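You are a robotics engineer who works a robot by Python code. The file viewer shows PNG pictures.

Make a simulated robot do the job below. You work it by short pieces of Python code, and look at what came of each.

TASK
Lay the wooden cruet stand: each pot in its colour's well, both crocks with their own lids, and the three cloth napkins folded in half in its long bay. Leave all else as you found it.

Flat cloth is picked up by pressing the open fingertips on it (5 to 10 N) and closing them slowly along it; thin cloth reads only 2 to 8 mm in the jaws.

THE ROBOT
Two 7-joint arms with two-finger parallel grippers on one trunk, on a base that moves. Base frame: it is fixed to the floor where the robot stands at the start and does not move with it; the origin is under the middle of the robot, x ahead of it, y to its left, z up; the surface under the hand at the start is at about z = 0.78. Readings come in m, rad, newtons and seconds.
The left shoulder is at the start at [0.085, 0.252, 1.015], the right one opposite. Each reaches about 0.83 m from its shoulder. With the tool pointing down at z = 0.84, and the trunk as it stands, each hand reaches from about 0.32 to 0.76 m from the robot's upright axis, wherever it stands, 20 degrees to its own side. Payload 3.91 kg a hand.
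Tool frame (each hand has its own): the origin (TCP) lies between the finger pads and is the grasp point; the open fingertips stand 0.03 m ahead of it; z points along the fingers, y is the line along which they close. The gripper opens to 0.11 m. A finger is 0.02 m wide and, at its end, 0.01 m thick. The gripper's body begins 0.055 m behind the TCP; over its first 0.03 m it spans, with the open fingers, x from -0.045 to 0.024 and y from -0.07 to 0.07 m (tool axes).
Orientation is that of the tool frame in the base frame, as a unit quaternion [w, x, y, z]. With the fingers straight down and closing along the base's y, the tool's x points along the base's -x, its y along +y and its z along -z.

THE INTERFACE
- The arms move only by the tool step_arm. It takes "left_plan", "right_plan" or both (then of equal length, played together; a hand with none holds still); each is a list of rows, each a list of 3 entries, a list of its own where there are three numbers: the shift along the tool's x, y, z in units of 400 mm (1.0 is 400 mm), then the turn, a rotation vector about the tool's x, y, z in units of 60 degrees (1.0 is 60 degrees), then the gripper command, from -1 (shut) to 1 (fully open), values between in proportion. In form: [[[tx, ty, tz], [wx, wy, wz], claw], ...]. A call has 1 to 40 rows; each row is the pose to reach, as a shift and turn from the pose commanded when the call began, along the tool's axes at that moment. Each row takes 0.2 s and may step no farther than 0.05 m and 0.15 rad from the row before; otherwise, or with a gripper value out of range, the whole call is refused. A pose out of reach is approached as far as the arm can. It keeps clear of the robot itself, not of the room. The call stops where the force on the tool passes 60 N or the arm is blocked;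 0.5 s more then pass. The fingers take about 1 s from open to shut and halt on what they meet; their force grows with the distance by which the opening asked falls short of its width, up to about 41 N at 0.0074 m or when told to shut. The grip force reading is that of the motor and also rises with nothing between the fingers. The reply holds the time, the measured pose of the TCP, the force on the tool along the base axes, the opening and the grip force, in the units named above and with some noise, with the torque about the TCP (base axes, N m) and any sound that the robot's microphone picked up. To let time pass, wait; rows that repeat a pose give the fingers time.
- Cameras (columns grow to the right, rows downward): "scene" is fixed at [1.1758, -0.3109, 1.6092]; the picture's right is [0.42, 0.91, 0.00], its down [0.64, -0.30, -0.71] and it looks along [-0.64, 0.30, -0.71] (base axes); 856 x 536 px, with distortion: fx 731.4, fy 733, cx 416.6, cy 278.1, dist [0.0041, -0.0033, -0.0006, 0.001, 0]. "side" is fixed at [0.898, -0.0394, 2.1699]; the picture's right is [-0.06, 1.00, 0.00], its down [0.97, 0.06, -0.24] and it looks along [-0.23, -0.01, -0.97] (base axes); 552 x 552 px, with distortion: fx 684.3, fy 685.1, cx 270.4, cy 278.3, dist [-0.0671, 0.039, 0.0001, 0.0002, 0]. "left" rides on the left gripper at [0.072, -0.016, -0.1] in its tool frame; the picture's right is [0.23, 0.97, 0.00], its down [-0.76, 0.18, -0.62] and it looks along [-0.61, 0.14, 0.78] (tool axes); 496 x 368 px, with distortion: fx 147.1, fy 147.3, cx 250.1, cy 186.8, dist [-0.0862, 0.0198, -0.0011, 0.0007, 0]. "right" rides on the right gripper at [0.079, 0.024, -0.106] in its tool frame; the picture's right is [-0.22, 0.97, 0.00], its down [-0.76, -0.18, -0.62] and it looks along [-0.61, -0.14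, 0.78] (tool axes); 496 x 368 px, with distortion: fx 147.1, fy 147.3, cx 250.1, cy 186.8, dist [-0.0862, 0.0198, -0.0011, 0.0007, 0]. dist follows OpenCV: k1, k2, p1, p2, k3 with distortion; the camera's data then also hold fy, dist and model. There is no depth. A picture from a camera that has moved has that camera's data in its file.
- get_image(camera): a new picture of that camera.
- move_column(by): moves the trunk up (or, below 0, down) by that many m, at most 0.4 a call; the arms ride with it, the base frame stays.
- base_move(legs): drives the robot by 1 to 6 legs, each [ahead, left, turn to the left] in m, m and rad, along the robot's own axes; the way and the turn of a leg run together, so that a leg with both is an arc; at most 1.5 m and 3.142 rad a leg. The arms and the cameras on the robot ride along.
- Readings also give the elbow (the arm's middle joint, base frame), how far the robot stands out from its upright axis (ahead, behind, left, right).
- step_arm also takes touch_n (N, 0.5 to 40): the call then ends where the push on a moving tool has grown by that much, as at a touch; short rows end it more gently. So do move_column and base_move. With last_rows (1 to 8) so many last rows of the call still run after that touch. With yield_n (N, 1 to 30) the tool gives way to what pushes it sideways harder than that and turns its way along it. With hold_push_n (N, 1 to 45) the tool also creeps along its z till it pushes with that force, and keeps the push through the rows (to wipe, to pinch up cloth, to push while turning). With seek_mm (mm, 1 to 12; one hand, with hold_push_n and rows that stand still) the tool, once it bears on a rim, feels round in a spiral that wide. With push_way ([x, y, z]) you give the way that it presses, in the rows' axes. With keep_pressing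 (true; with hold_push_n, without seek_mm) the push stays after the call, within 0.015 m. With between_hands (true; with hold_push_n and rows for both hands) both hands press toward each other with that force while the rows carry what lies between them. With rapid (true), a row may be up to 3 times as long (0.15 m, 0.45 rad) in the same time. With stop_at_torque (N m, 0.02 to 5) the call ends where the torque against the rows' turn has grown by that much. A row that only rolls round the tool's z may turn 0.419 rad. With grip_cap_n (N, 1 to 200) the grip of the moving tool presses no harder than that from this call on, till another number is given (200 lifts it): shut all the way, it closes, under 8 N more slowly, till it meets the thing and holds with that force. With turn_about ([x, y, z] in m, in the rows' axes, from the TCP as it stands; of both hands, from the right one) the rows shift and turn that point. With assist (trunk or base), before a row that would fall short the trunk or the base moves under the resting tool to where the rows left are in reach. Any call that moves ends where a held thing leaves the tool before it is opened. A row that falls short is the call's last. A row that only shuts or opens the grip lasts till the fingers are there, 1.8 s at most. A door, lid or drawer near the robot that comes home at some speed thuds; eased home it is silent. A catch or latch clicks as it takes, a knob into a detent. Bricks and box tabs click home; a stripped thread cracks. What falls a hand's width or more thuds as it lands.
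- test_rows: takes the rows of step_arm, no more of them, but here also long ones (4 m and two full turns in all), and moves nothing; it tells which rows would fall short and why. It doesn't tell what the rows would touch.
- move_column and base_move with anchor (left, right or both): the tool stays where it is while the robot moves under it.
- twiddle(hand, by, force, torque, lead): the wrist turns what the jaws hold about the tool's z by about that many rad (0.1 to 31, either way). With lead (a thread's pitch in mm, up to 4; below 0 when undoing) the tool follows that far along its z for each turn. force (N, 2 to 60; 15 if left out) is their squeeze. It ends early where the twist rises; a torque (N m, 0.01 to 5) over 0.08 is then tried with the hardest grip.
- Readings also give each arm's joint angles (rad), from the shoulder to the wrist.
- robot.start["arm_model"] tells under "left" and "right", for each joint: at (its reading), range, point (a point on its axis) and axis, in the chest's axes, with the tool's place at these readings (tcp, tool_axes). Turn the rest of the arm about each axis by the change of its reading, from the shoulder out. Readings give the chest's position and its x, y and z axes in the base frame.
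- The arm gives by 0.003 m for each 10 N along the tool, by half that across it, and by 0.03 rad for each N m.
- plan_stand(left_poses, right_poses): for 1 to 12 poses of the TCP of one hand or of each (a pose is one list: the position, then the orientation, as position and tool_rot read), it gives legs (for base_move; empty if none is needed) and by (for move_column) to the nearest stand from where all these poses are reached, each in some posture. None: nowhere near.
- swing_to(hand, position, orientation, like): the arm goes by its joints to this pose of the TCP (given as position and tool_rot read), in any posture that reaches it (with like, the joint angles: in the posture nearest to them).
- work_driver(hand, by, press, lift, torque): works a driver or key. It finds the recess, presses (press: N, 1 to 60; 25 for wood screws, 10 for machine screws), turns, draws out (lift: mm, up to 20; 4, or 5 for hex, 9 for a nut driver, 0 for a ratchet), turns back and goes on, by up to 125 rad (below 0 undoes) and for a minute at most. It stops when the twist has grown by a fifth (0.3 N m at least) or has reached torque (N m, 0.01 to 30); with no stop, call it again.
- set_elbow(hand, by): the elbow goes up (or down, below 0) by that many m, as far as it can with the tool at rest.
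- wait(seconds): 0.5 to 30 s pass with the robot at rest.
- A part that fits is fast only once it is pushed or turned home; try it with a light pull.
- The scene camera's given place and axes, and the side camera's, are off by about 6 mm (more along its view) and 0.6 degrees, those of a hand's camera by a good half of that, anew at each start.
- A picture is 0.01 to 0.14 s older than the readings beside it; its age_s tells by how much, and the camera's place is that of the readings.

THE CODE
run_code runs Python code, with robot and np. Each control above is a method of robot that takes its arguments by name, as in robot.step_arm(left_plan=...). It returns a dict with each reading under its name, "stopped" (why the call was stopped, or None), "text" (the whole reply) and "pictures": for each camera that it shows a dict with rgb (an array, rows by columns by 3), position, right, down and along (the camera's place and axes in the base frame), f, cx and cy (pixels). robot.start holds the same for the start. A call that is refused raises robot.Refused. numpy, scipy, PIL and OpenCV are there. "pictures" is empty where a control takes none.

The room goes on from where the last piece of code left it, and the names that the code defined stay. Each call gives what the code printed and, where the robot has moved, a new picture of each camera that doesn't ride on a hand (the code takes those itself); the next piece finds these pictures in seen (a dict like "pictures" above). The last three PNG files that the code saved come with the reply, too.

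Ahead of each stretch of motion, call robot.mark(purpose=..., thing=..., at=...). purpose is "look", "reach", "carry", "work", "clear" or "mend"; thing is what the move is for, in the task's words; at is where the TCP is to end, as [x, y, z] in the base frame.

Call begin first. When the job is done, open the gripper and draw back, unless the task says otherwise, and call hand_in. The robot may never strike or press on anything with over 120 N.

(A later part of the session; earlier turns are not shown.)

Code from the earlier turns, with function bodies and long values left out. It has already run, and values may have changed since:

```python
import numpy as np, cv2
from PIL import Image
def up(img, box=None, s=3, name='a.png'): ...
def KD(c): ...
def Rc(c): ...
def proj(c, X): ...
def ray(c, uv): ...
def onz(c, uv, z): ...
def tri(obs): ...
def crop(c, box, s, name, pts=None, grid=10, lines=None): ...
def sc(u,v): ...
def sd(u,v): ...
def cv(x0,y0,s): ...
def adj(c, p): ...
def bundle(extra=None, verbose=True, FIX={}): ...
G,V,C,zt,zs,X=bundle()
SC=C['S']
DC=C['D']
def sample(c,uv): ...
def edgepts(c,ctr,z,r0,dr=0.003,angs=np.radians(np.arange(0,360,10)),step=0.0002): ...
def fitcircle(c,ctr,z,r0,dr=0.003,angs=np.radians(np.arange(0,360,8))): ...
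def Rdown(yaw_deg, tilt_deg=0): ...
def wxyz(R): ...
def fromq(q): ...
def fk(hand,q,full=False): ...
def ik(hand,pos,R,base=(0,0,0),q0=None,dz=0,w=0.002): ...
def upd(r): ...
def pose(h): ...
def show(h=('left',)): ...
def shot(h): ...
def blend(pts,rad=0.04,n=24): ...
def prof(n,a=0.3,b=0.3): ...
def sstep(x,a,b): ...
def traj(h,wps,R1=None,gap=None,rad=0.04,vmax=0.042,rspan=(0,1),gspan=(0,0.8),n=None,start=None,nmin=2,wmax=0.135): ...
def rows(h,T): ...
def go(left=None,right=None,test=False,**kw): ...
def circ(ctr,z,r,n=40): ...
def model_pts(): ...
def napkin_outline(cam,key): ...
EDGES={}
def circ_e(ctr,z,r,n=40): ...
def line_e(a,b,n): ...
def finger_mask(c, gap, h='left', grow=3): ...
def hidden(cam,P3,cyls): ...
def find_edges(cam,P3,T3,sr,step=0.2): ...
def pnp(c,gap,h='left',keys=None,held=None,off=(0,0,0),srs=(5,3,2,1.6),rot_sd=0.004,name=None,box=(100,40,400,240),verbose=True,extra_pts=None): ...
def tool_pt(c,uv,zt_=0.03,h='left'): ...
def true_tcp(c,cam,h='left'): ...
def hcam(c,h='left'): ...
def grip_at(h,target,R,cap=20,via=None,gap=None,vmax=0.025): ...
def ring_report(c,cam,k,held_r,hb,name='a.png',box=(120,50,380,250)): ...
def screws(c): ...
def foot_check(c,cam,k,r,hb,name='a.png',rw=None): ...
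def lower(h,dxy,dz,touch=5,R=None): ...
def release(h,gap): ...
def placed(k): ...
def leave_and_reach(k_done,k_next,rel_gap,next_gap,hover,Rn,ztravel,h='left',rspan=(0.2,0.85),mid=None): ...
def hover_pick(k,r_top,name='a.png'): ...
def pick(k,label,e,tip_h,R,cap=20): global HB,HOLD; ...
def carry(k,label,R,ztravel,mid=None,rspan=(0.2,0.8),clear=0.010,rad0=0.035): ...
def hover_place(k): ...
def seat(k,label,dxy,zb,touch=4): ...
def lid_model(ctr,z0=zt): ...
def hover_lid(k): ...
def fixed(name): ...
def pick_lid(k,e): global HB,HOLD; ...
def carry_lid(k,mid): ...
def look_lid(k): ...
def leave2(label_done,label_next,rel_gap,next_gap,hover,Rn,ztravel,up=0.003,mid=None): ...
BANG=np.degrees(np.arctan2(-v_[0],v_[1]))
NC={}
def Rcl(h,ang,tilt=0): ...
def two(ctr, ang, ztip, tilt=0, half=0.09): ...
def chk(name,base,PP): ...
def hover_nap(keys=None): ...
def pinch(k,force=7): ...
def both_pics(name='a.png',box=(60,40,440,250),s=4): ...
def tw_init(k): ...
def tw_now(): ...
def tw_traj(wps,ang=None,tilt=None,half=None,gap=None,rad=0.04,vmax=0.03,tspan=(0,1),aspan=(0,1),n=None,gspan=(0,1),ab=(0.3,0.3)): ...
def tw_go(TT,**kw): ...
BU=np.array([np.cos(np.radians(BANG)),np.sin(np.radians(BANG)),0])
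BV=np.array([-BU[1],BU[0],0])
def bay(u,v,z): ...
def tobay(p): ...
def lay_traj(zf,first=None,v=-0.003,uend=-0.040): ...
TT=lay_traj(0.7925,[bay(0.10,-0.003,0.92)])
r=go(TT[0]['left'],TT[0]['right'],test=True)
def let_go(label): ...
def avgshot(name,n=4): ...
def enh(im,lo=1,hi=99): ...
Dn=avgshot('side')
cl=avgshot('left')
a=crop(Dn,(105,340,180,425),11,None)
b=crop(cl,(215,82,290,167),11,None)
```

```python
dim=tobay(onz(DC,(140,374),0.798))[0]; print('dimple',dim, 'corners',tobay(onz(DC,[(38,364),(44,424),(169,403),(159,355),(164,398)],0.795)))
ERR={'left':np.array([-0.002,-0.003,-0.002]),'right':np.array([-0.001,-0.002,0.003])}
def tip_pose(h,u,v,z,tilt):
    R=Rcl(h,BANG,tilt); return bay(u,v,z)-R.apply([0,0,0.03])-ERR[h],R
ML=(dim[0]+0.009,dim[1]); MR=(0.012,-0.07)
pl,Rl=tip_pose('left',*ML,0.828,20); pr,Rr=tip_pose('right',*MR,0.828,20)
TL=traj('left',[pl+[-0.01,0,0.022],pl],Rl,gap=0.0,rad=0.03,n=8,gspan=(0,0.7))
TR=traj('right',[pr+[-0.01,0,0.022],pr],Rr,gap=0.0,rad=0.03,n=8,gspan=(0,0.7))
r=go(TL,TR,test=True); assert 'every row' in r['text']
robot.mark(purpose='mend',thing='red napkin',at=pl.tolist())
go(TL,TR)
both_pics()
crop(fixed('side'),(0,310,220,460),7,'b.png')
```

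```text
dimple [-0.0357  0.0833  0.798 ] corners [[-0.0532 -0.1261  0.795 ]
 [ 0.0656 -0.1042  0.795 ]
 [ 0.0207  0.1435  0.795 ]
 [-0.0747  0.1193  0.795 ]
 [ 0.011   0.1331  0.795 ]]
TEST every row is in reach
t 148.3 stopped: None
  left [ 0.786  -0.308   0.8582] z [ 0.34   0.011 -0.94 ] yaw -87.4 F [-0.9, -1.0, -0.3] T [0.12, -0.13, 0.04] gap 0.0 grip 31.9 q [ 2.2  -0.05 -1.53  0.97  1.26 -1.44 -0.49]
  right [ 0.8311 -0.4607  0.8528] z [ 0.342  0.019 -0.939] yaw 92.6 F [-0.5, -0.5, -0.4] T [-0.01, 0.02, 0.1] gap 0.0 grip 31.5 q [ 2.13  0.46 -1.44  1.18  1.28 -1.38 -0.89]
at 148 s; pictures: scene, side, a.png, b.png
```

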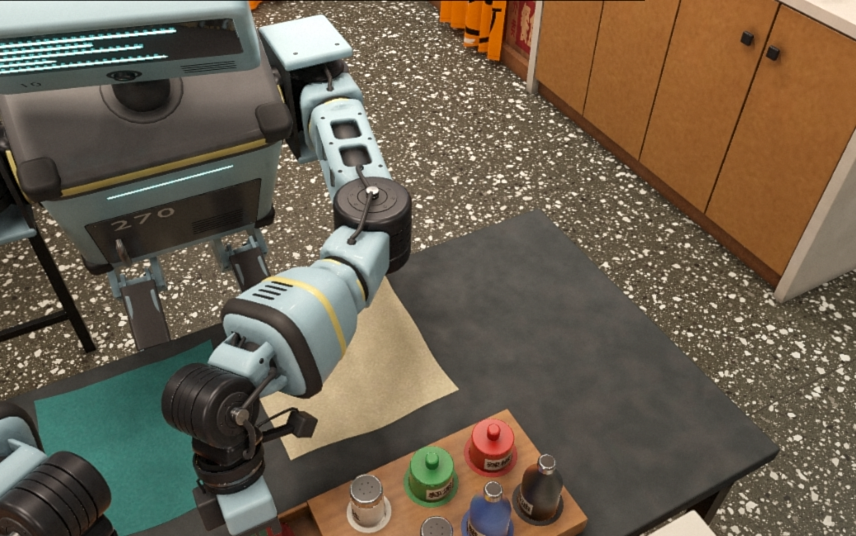

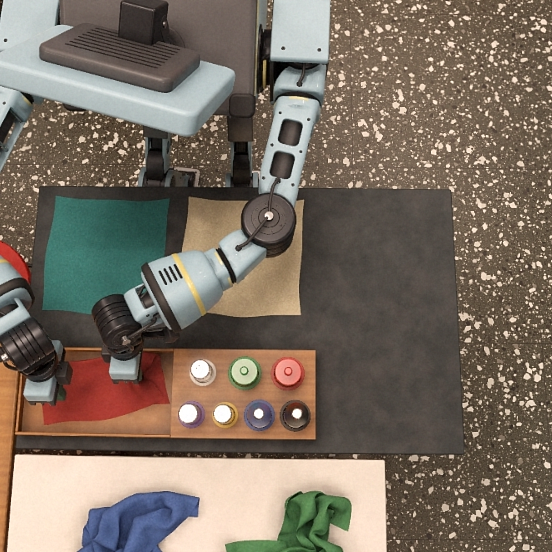

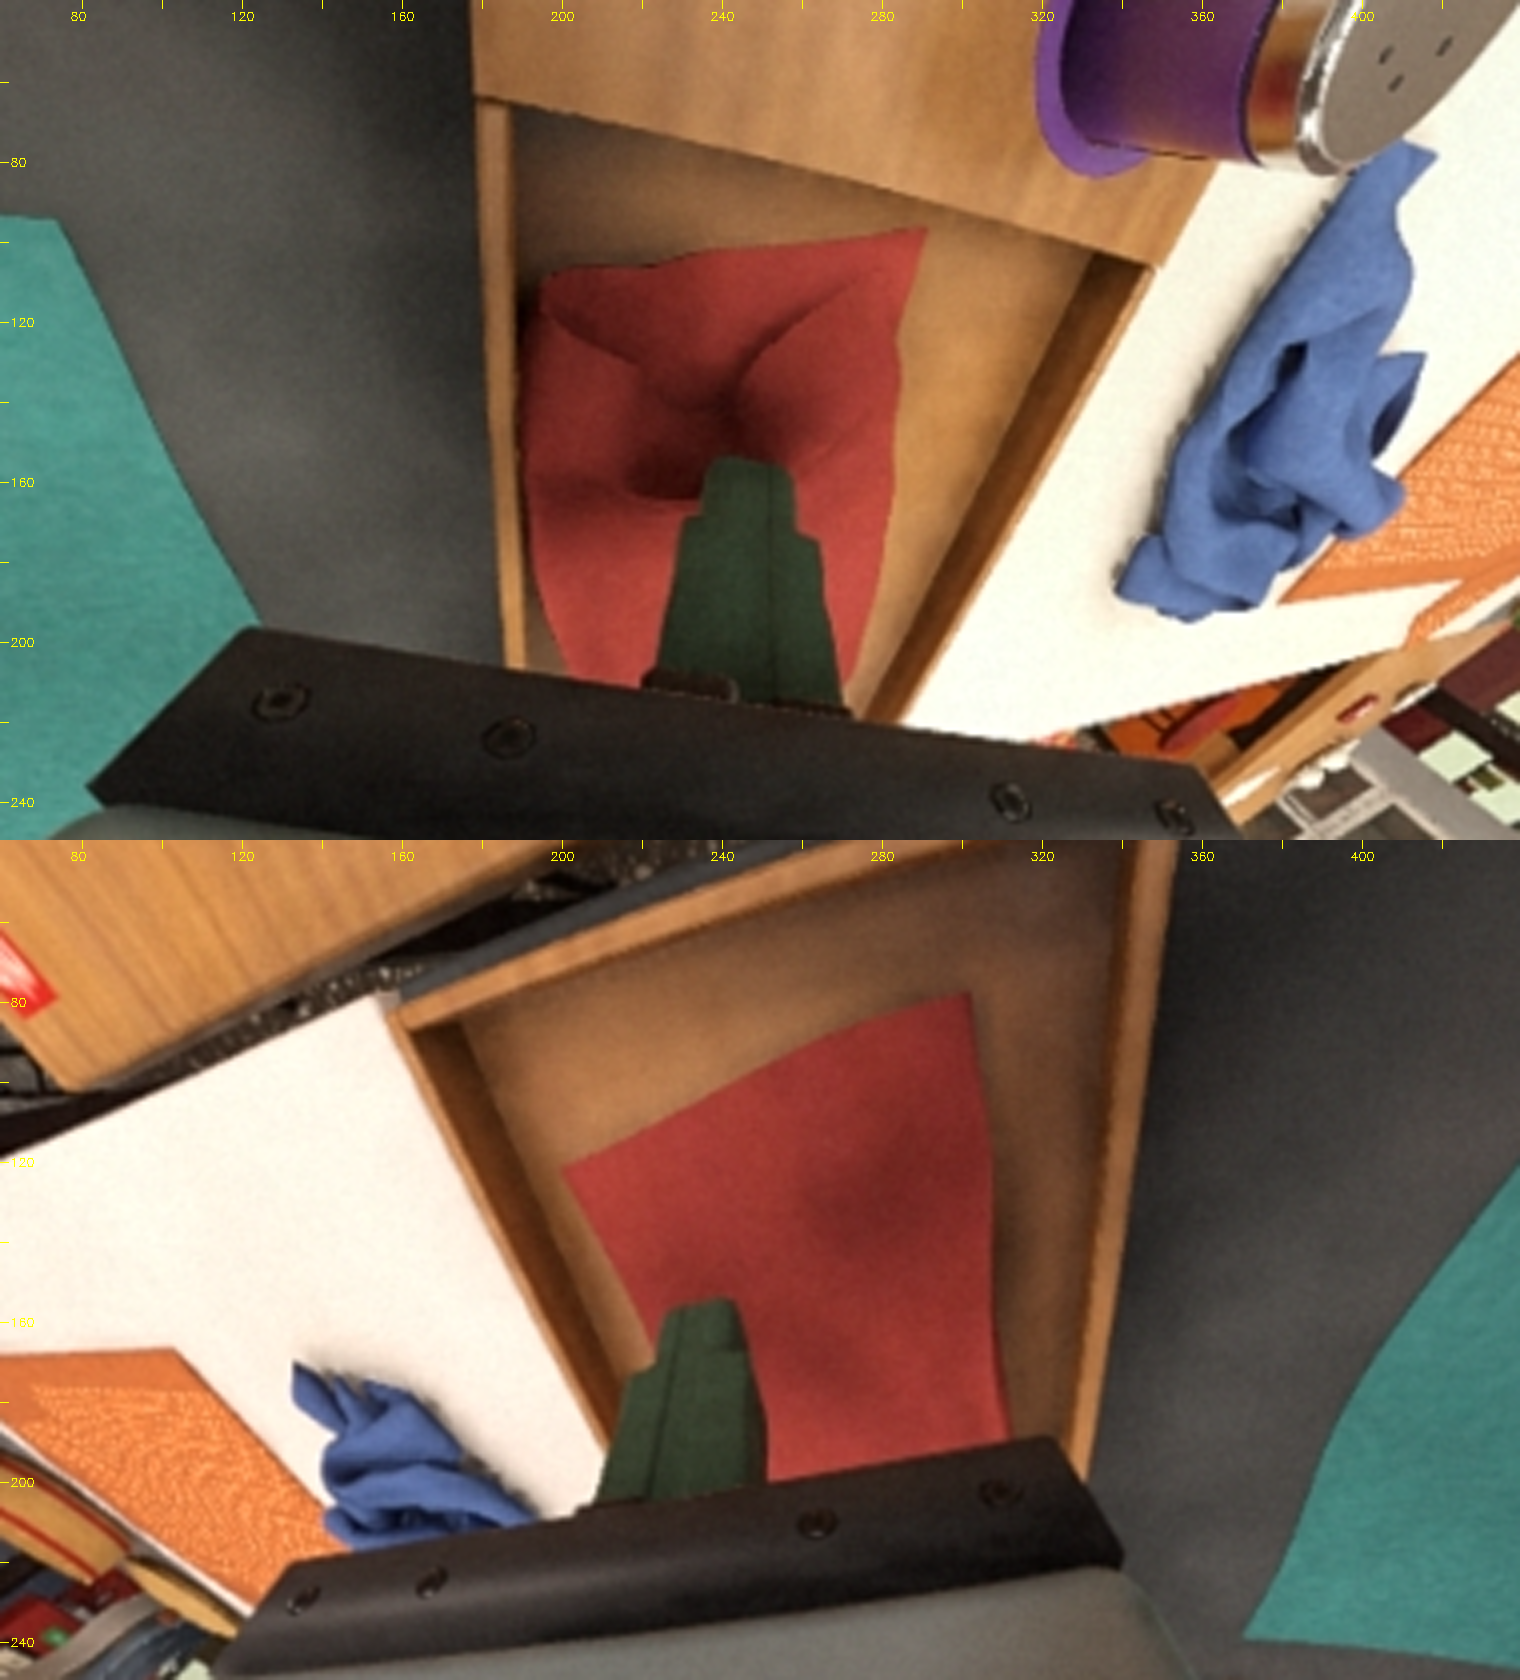

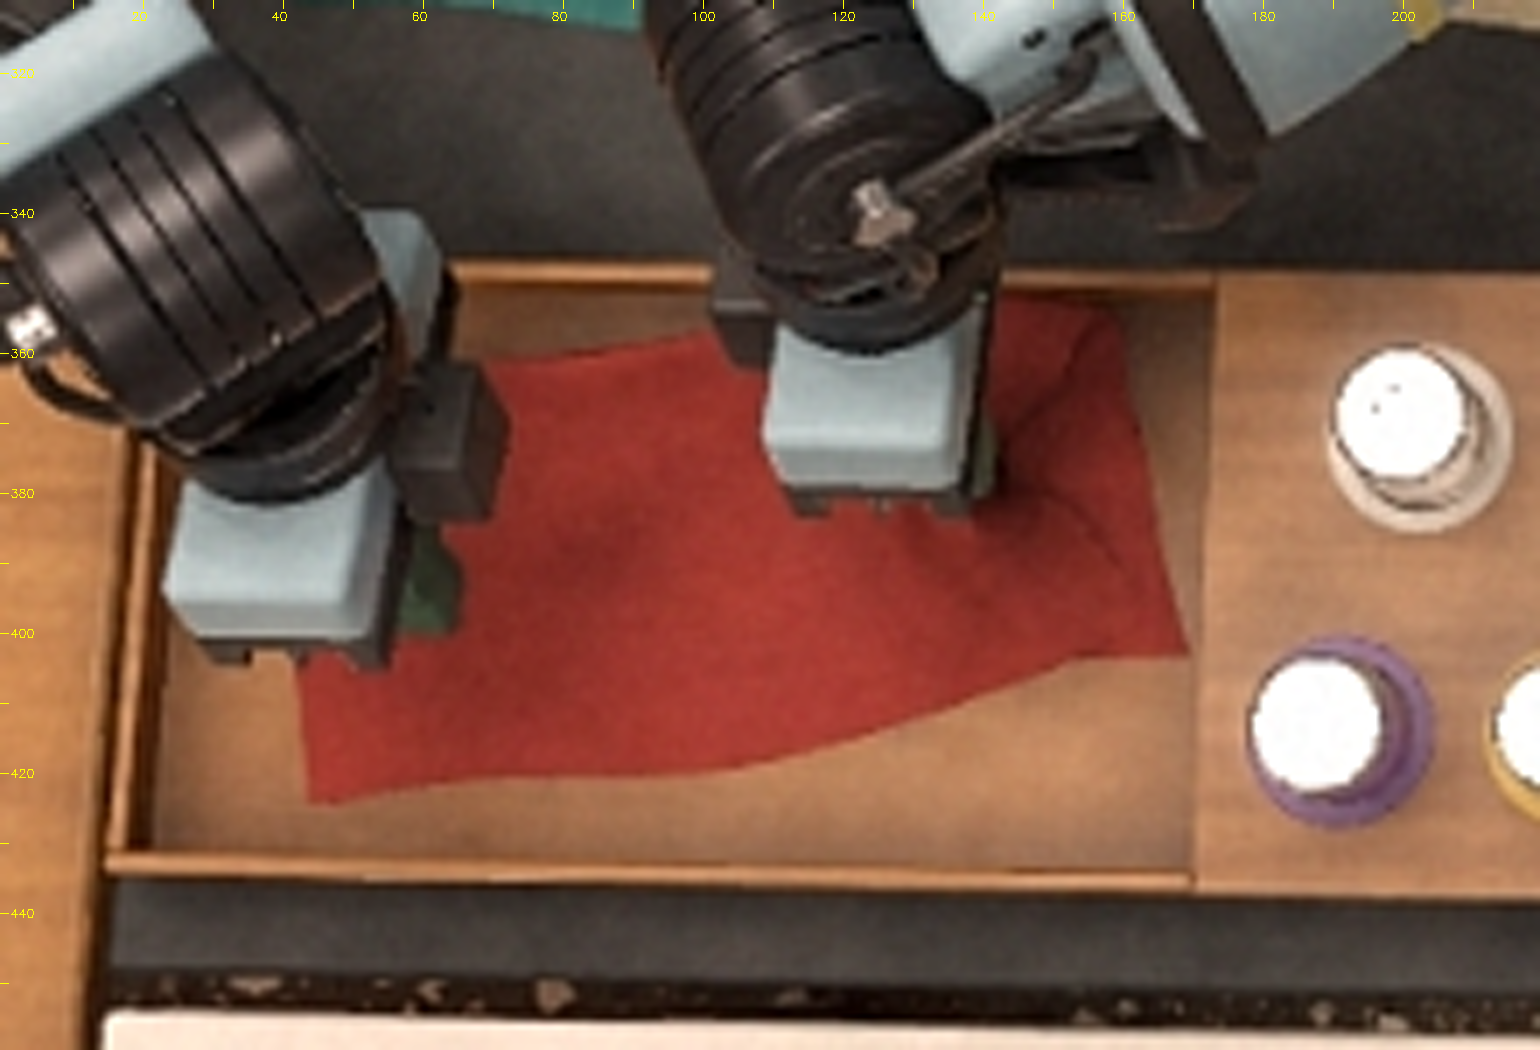

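```python
cl=hcam(shot('left')); cl['position']=cl['position']+ERR['left']
print('tucked edge',tobay(onz(cl,[(232,142),(222,135),(245,132)],0.796)))
pl,Rl=tip_pose('left',*ML,0.8005,20); pr,Rr=tip_pose('right',*MR,0.8005,20)
robot.mark(purpose='mend',thing='red napkin',at=(pl+0.016*BU+0.026*BV).tolist())
go(traj('left',[pl],Rl,n=5),traj('right',[pr],Rr,n=5))
T={}
for h,d in(('left',0.016*BU+0.026*BV),('right',-0.002*BU-0.011*BV)):
    p,R=pose(h); T[h]=[(p,R,0.0)]*4+[(p+d*x,R,0.0) for x in prof(10)]
go(T['left'],T['right'],hold_push_n=4)
both_pics()
crop(fixed('side'),(0,310,220,460),7,'b.png')
```

```text
tucked edge [[-0.0346  0.0912  0.796 ]
 [-0.0463  0.0981  0.796 ]
 [-0.0222  0.1034  0.796 ]]
t 149.9 stopped: None
  left [ 0.7872 -0.3076  0.8308] z [ 0.343  0.011 -0.939] yaw -87.4 F [-0.5, -0.8, -0.1] T [0.11, -0.08, 0.02] gap 0.0 grip 31.5 q [ 2.16 -0.05 -1.57  0.96  1.25 -1.39 -0.48]
  right [ 0.8316 -0.4598  0.8249] z [ 0.339  0.012 -0.941] yaw 92.6 F [-0.8, -0.2, -0.1] T [-0.06, -0.02, 0.09] gap 0.0 grip 31.5 q [ 2.09  0.45 -1.46  1.17  1.25 -1.34 -0.88]
t 153.0 stopped: None
  left [ 0.8023 -0.2822  0.8285] z [ 0.344  0.014 -0.939] yaw -87.5 F [-0.7, -3.2, 2.7] T [0.1, -0.03, 0.06] gap 0.0 grip 31.3 q [ 2.15 -0.01 -1.56  0.94  1.25 -1.37 -0.55]
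  right [ 0.8325 -0.4683  0.8216] z [ 0.342  0.017 -0.939] yaw 92.8 F [-1.4, 2.8, 3.8] T [-0.05, -0.07, 0.07] gap 0.0 grip 32.3 q [ 2.08  0.46 -1.45  1.17  1.24 -1.33 -0.9 ]
at 153 s; pictures: scene, side, a.png, b.png
```

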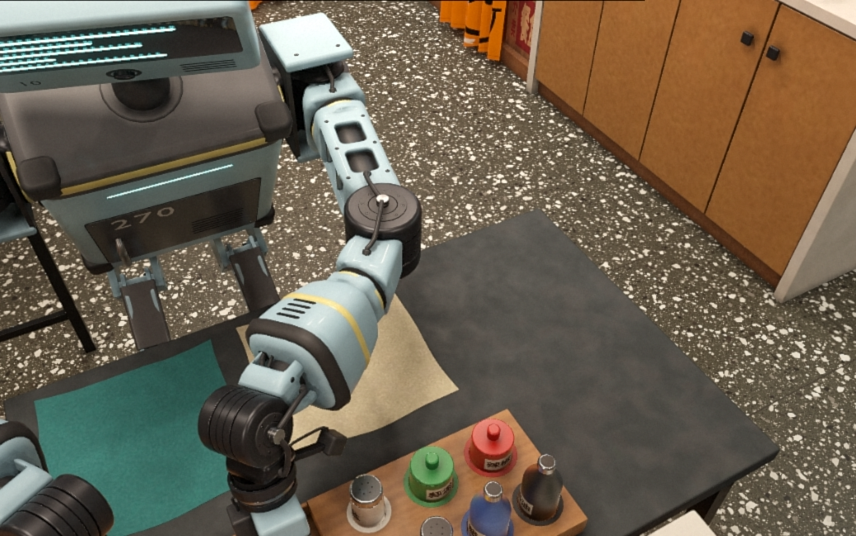

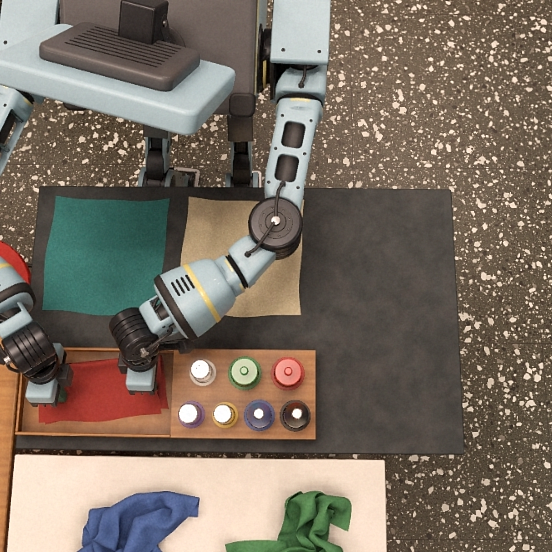

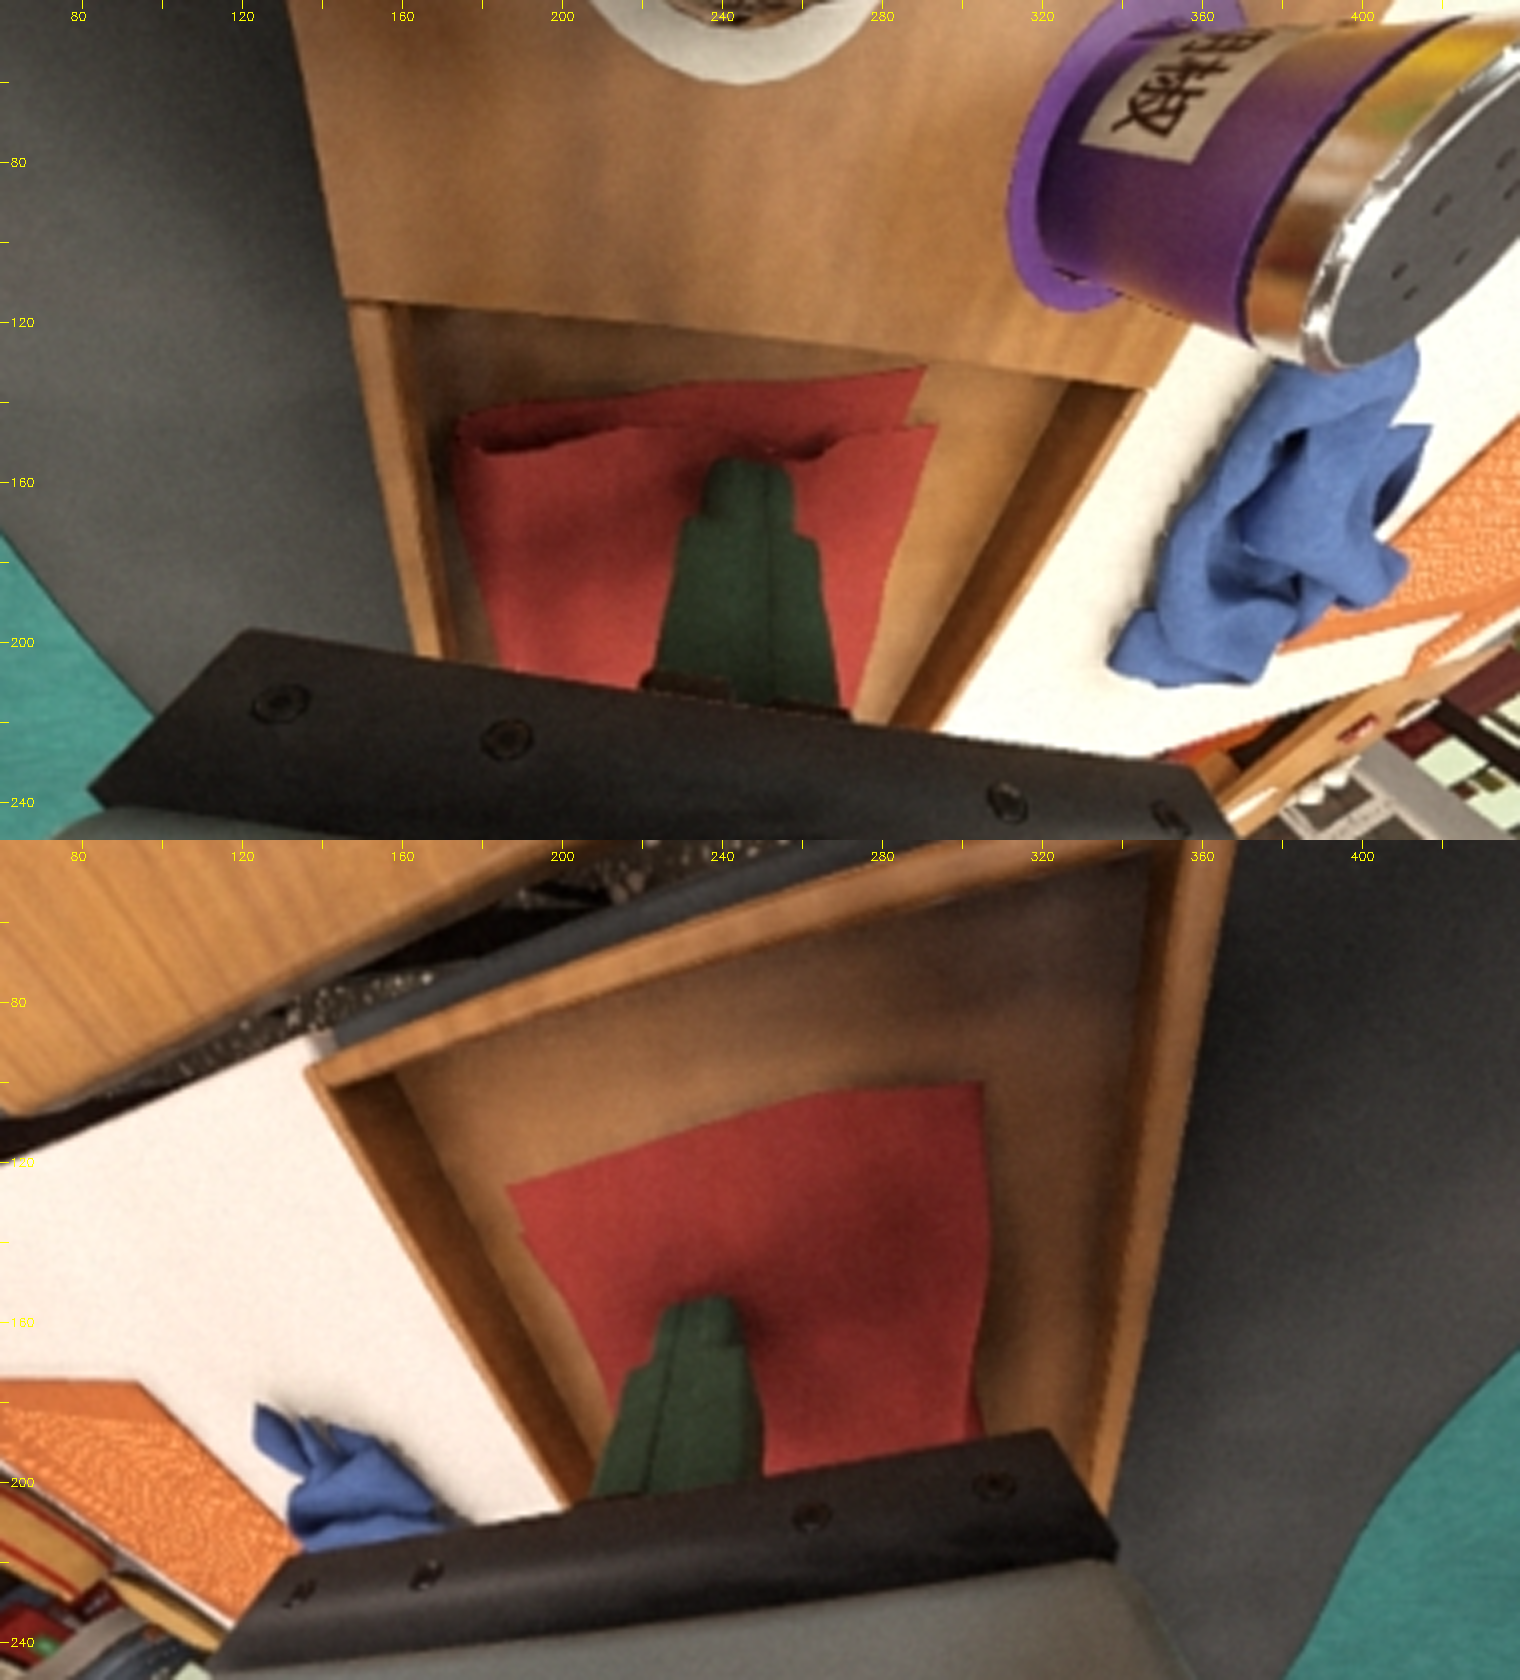

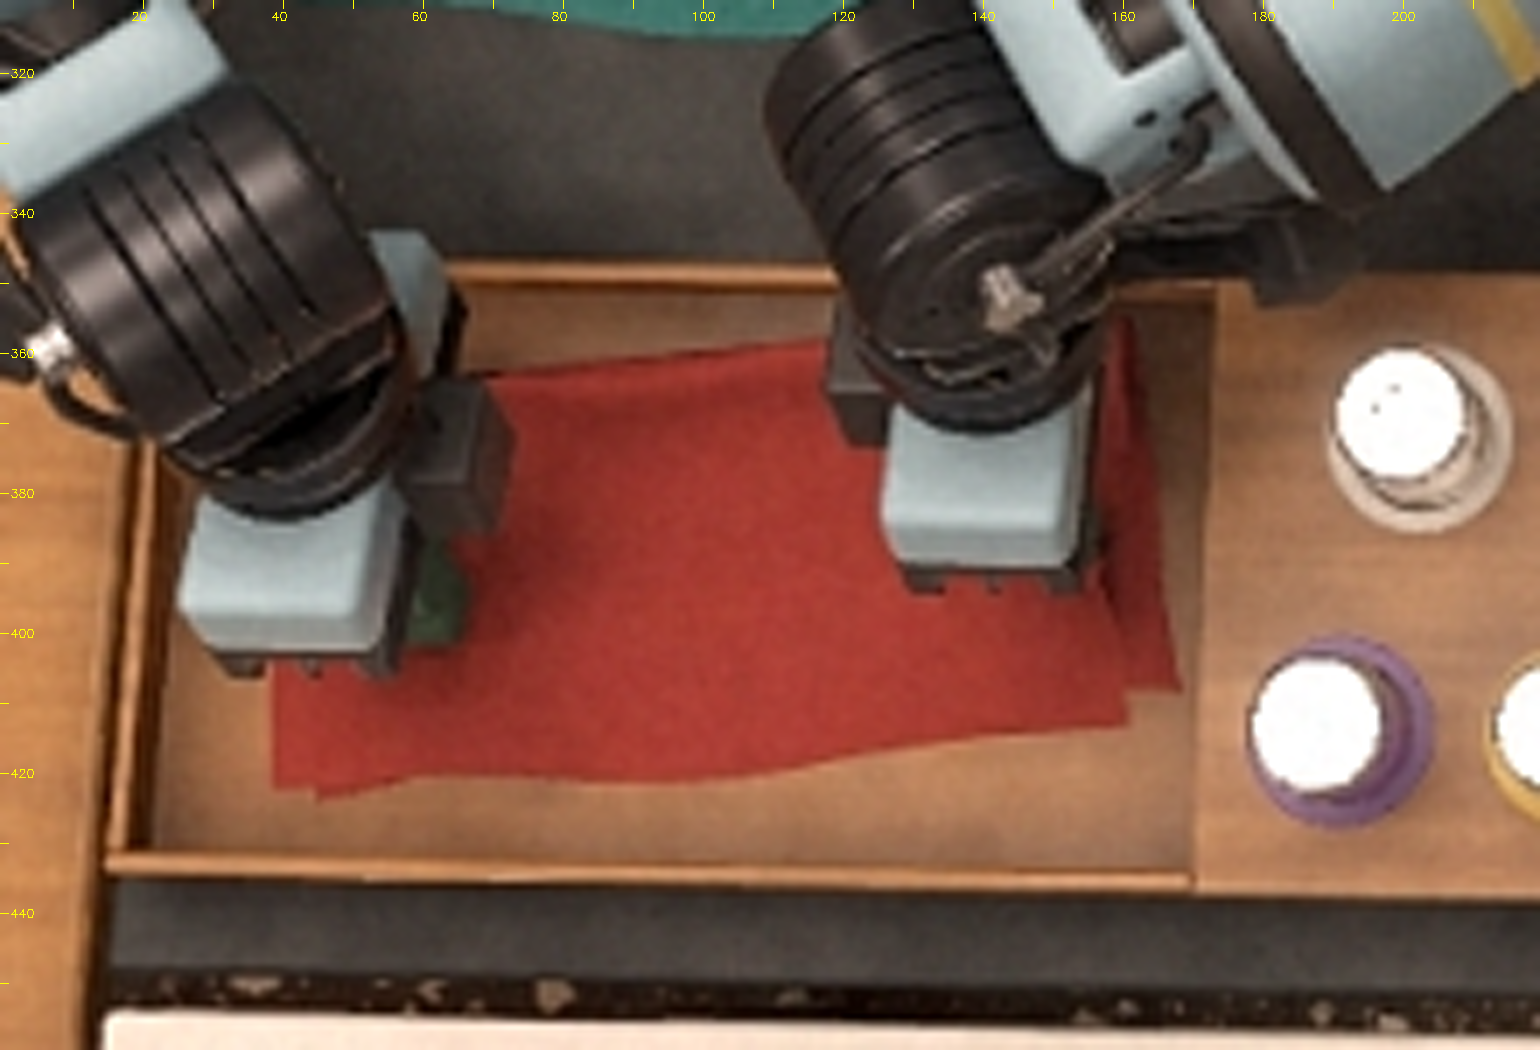

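```python
T={}
robot.mark(purpose='mend',thing='red napkin',at=(pose('left')[0]+0.011*BV).tolist())
for h,d in(('left',-0.002*BU+0.010*BV),('right',0.0135*BV)):
    p,R=pose(h); T[h]=[(p+d*x,R,0.0) for x in prof(5)]
go(T['left'],T['right'],hold_push_n=4)
robot.mark(purpose='clear',thing='red napkin',at=(pose('left')[0]+[-0.03,0,0.06]).tolist())
T={h:traj(h,[pose(h)[0]+[0,0,0.03],pose(h)[0]+[-0.035,0,0.062]],rad=0.025,n=6) for h in('left','right')}
go(T['left'],T['right'])
both_pics()
crop(fixed('side'),(0,310,220,460),7,'b.png')
```

```text
t 154.5 stopped: None
  left [ 0.8009 -0.2726  0.8285] z [ 0.345  0.016 -0.938] yaw -87.5 F [-0.1, -2.0, 4.1] T [0.08, -0.13, 0.03] gap 0.0 grip 31.5 q [ 2.15  0.03 -1.56  0.99  1.24 -1.38 -0.53]
  right [ 0.8318 -0.4583  0.8214] z [ 0.343  0.011 -0.939] yaw 92.6 F [-1.2, -1.7, 4.7] T [-0.09, -0.02, 0.09] gap 0.0 grip 31.8 q [ 2.08  0.44 -1.45  1.16  1.24 -1.34 -0.88]
t 156.6 stopped: None
  left [ 0.7664 -0.272   0.8876] z [ 0.339  0.019 -0.94 ] yaw -87.4 F [-0.5, -0.6, -0.1] T [0.08, -0.08, 0.01] gap 0.0 grip 31.3 q [ 2.23  0.1  -1.5   1.2   1.28 -1.52 -0.43]
  right [ 0.797  -0.4576  0.8805] z [ 0.339  0.012 -0.941] yaw 92.6 F [-0.9, 0.0, -0.5] T [-0.08, -0.04, 0.07] gap 0.0 grip 32.1 q [ 2.15  0.53 -1.4   1.37  1.27 -1.48 -0.79]
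at 157 s; pictures: scene, side, a.png, b.png
```

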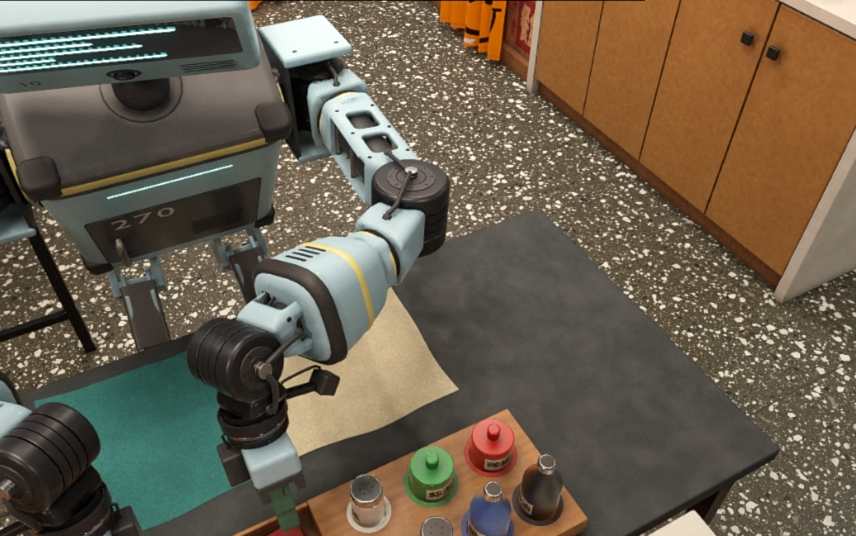

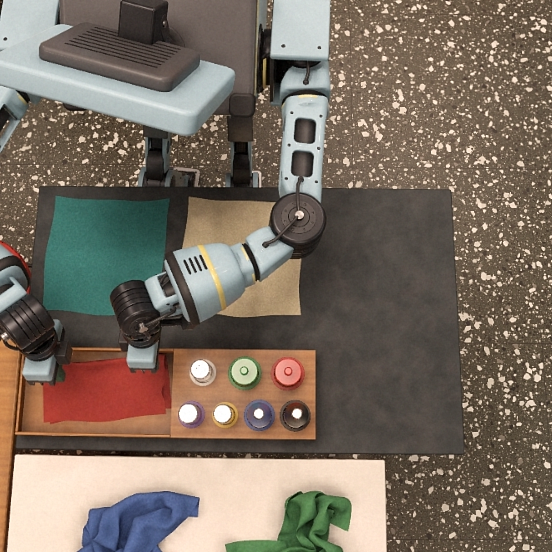

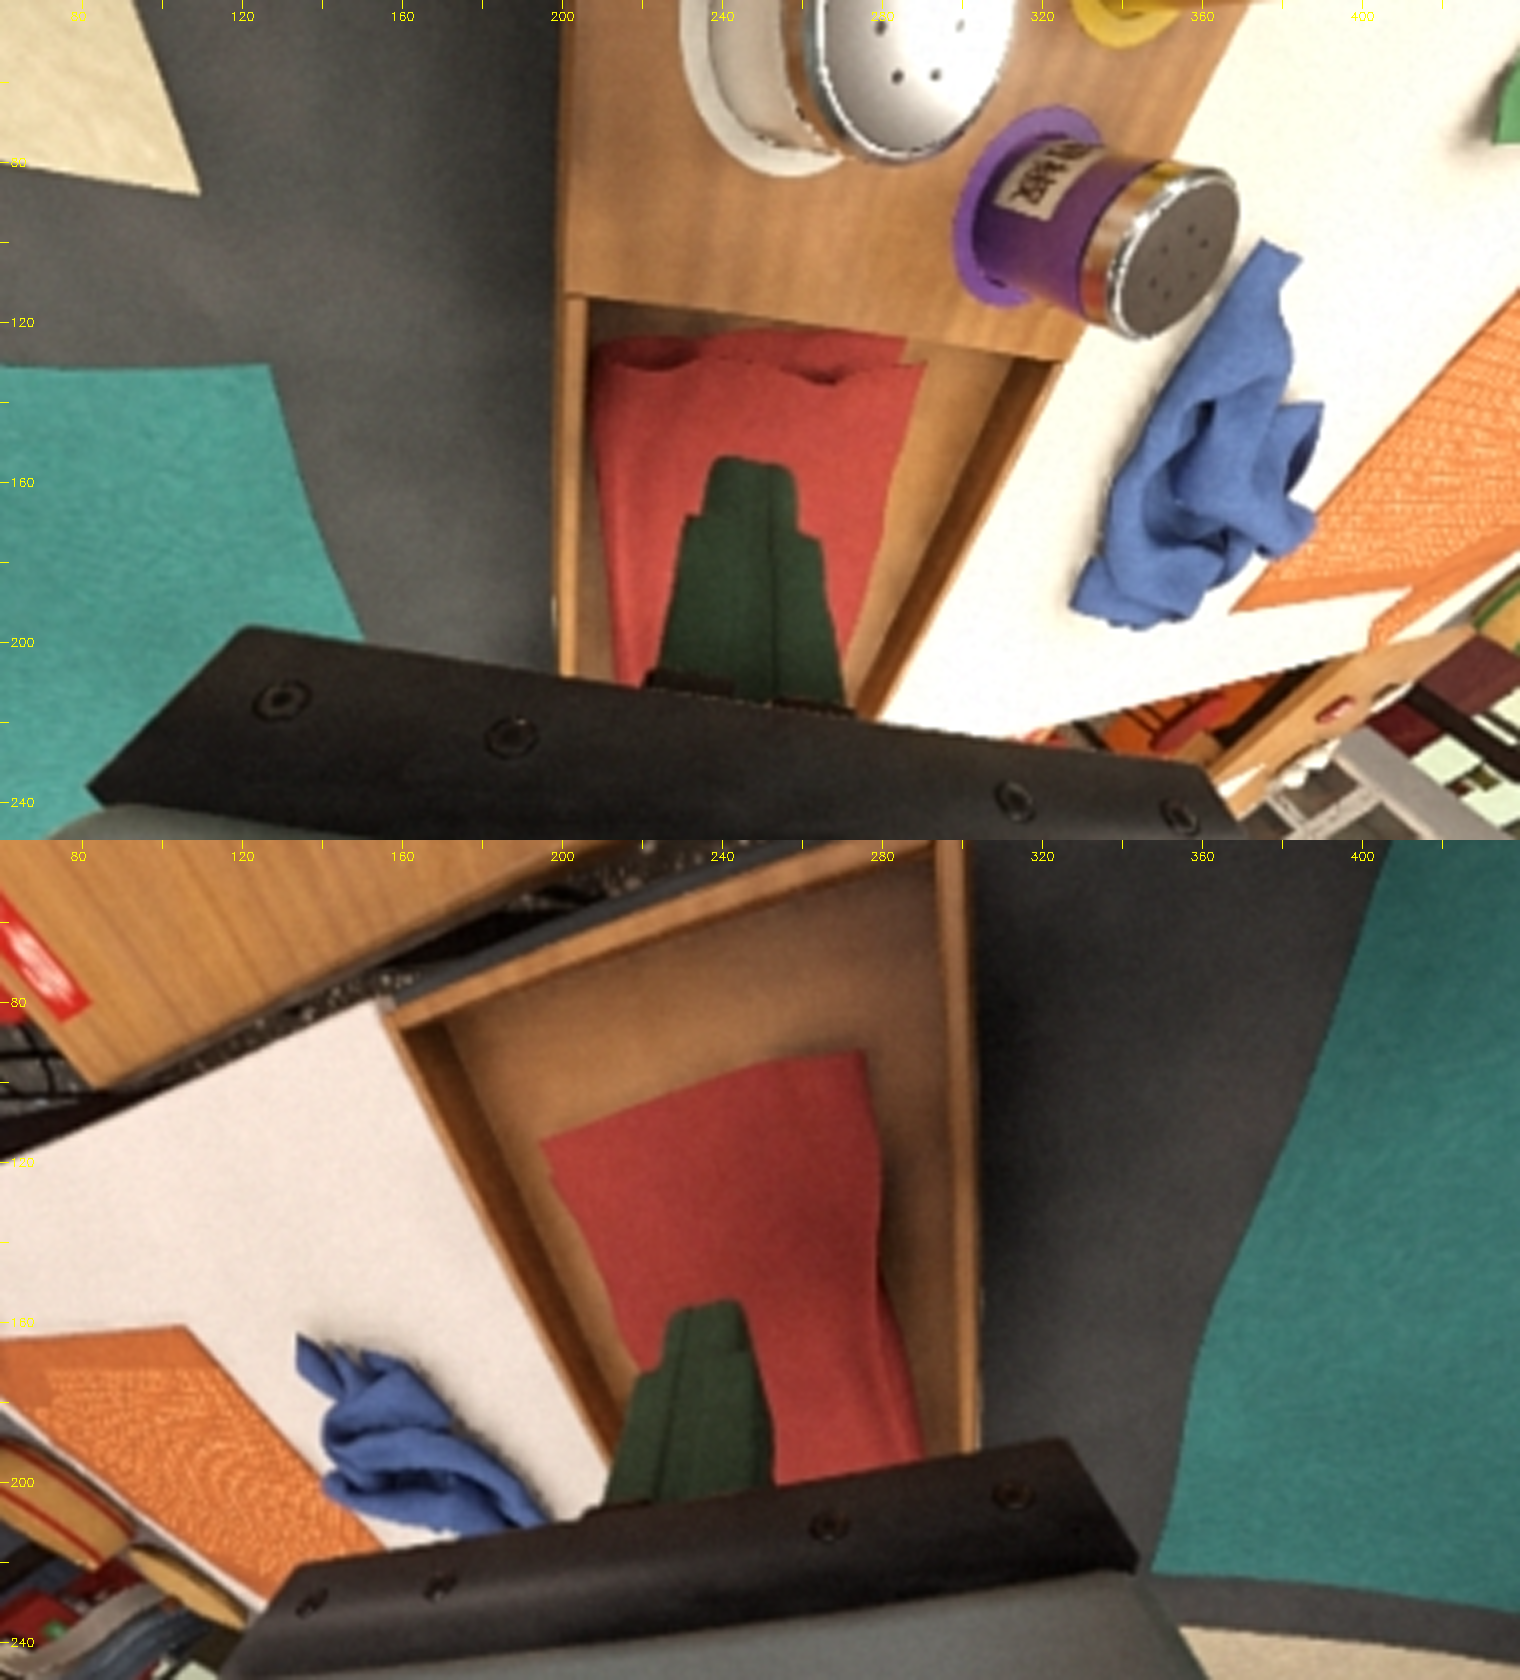

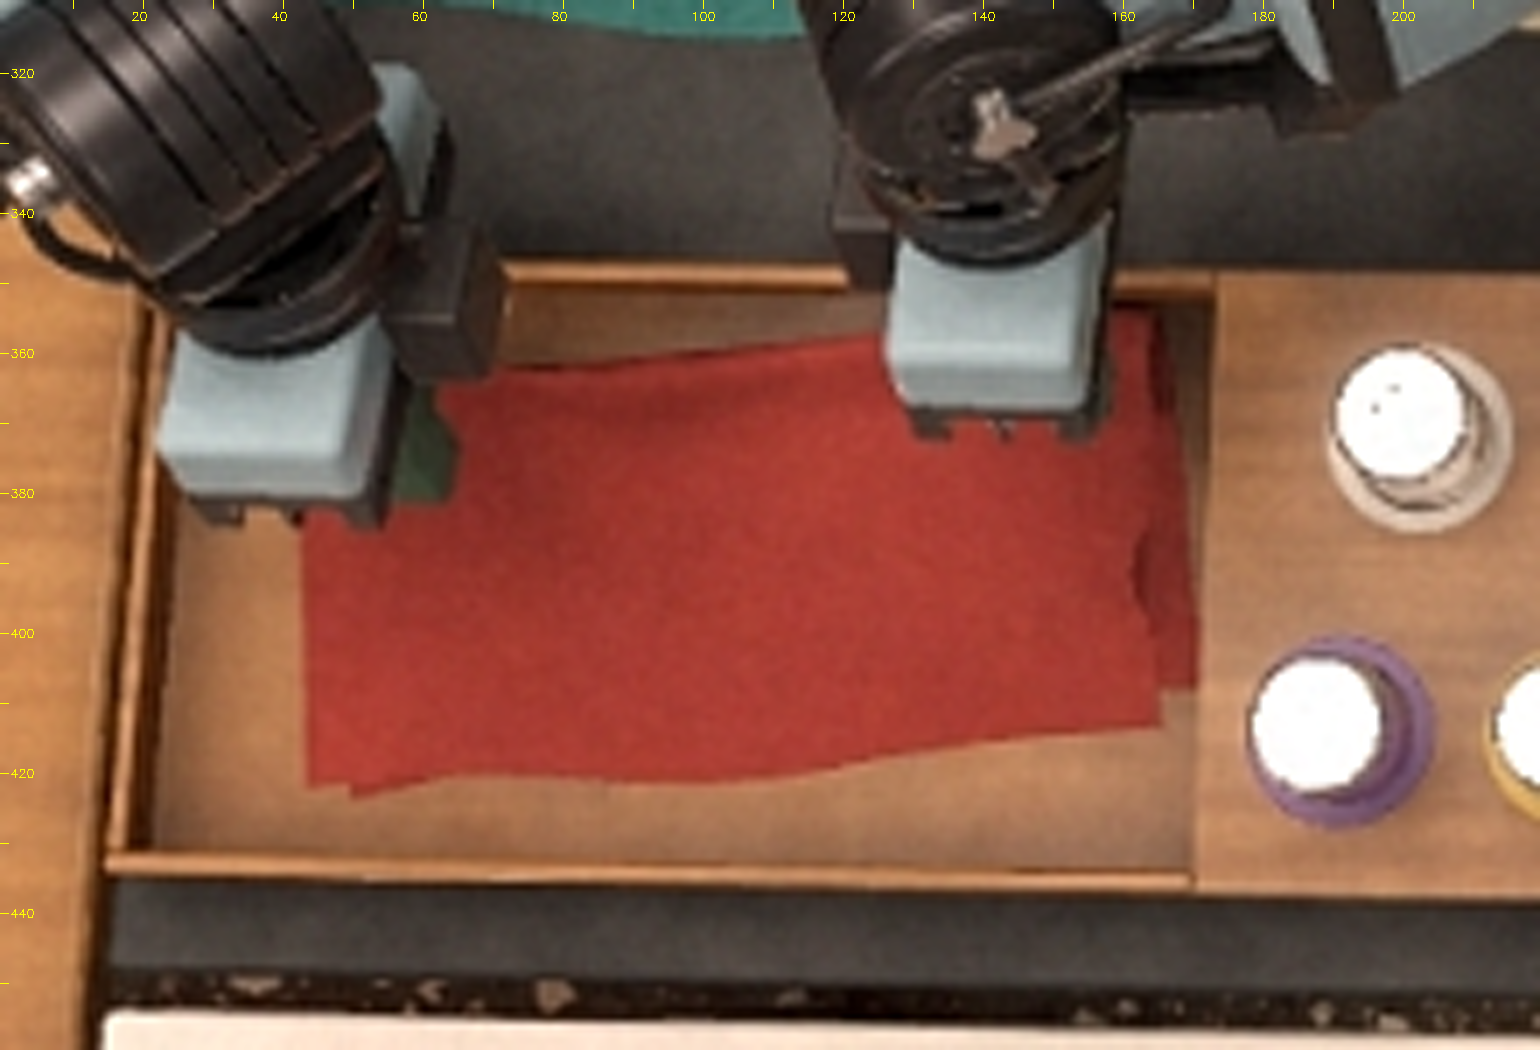

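```python
EDGES.pop('nap_red',None)
HALF=0.10
def reach_nap(k,gap=0.05,mid=None,n=None):
    PP=two(NC[k][0]+[0,-0.002],NC[k][1],zt+0.022,half=HALF)
    def mk(h,n):
        p=PP[h][0]-ERR[h]
        return traj(h,([pose(h)[0]+m for m in mid] if mid else [])+[p+[0.02,0,0.05],p],PP[h][1],gap=gap,rad=0.06,rspan=(0,0.85),n=n,vmax=0.036)
    n=max(len(mk(h,None)) for h in PP); T={h:mk(h,n) for h in PP}
    r=go(T['left'],T['right'],test=True); assert 'every row' in r['text']
    robot.mark(purpose='reach',thing=k+' napkin',at=T['left'][-1][0].tolist())
    go(T['left'],T['right'])
reach_nap('teal')
hover_nap(['nap_teal','nap_beige'])
```

```text
TEST every row is in reach
t 159.3 stopped: None
  left [ 0.536  -0.3086  0.8348] z [ 0.003 -0.006 -1.   ] yaw -88.9 F [-0.4, -0.7, -0.4] T [0.09, -0.06, 0.0] gap 0.0499 grip 0.0 q [ 2.11  0.15 -1.48  1.82  1.52 -1.66  0.12]
  right [ 0.54   -0.5087  0.8304] z [-0.003  0.006 -1.   ] yaw 91.2 F [-0.5, -0.1, 0.0] T [-0.12, 0.01, 0.07] gap 0.0499 grip 0.0 q [ 2.04  1.   -1.4   2.23  1.55 -1.65 -0.37]
pnp n 71 med 0.19 rot deg [ 0.07  0.06 -0.24] shift mm [-3.4 -2.6  0.2]
left true [ 0.5325 -0.3114  0.8351] err [-0.0035 -0.0028  0.0003] z [ 0.005 -0.006 -1.   ]
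pnp n 41 med 0.22 rot deg [-0.   -0.02  0.06] shift mm [1.2 3.1 2.8]
right true [ 0.5412 -0.5056  0.8332] err [0.0012 0.0031 0.0028] z [-0.002  0.005 -1.   ]
at 159 s; pictures: scene, side, a.png
```

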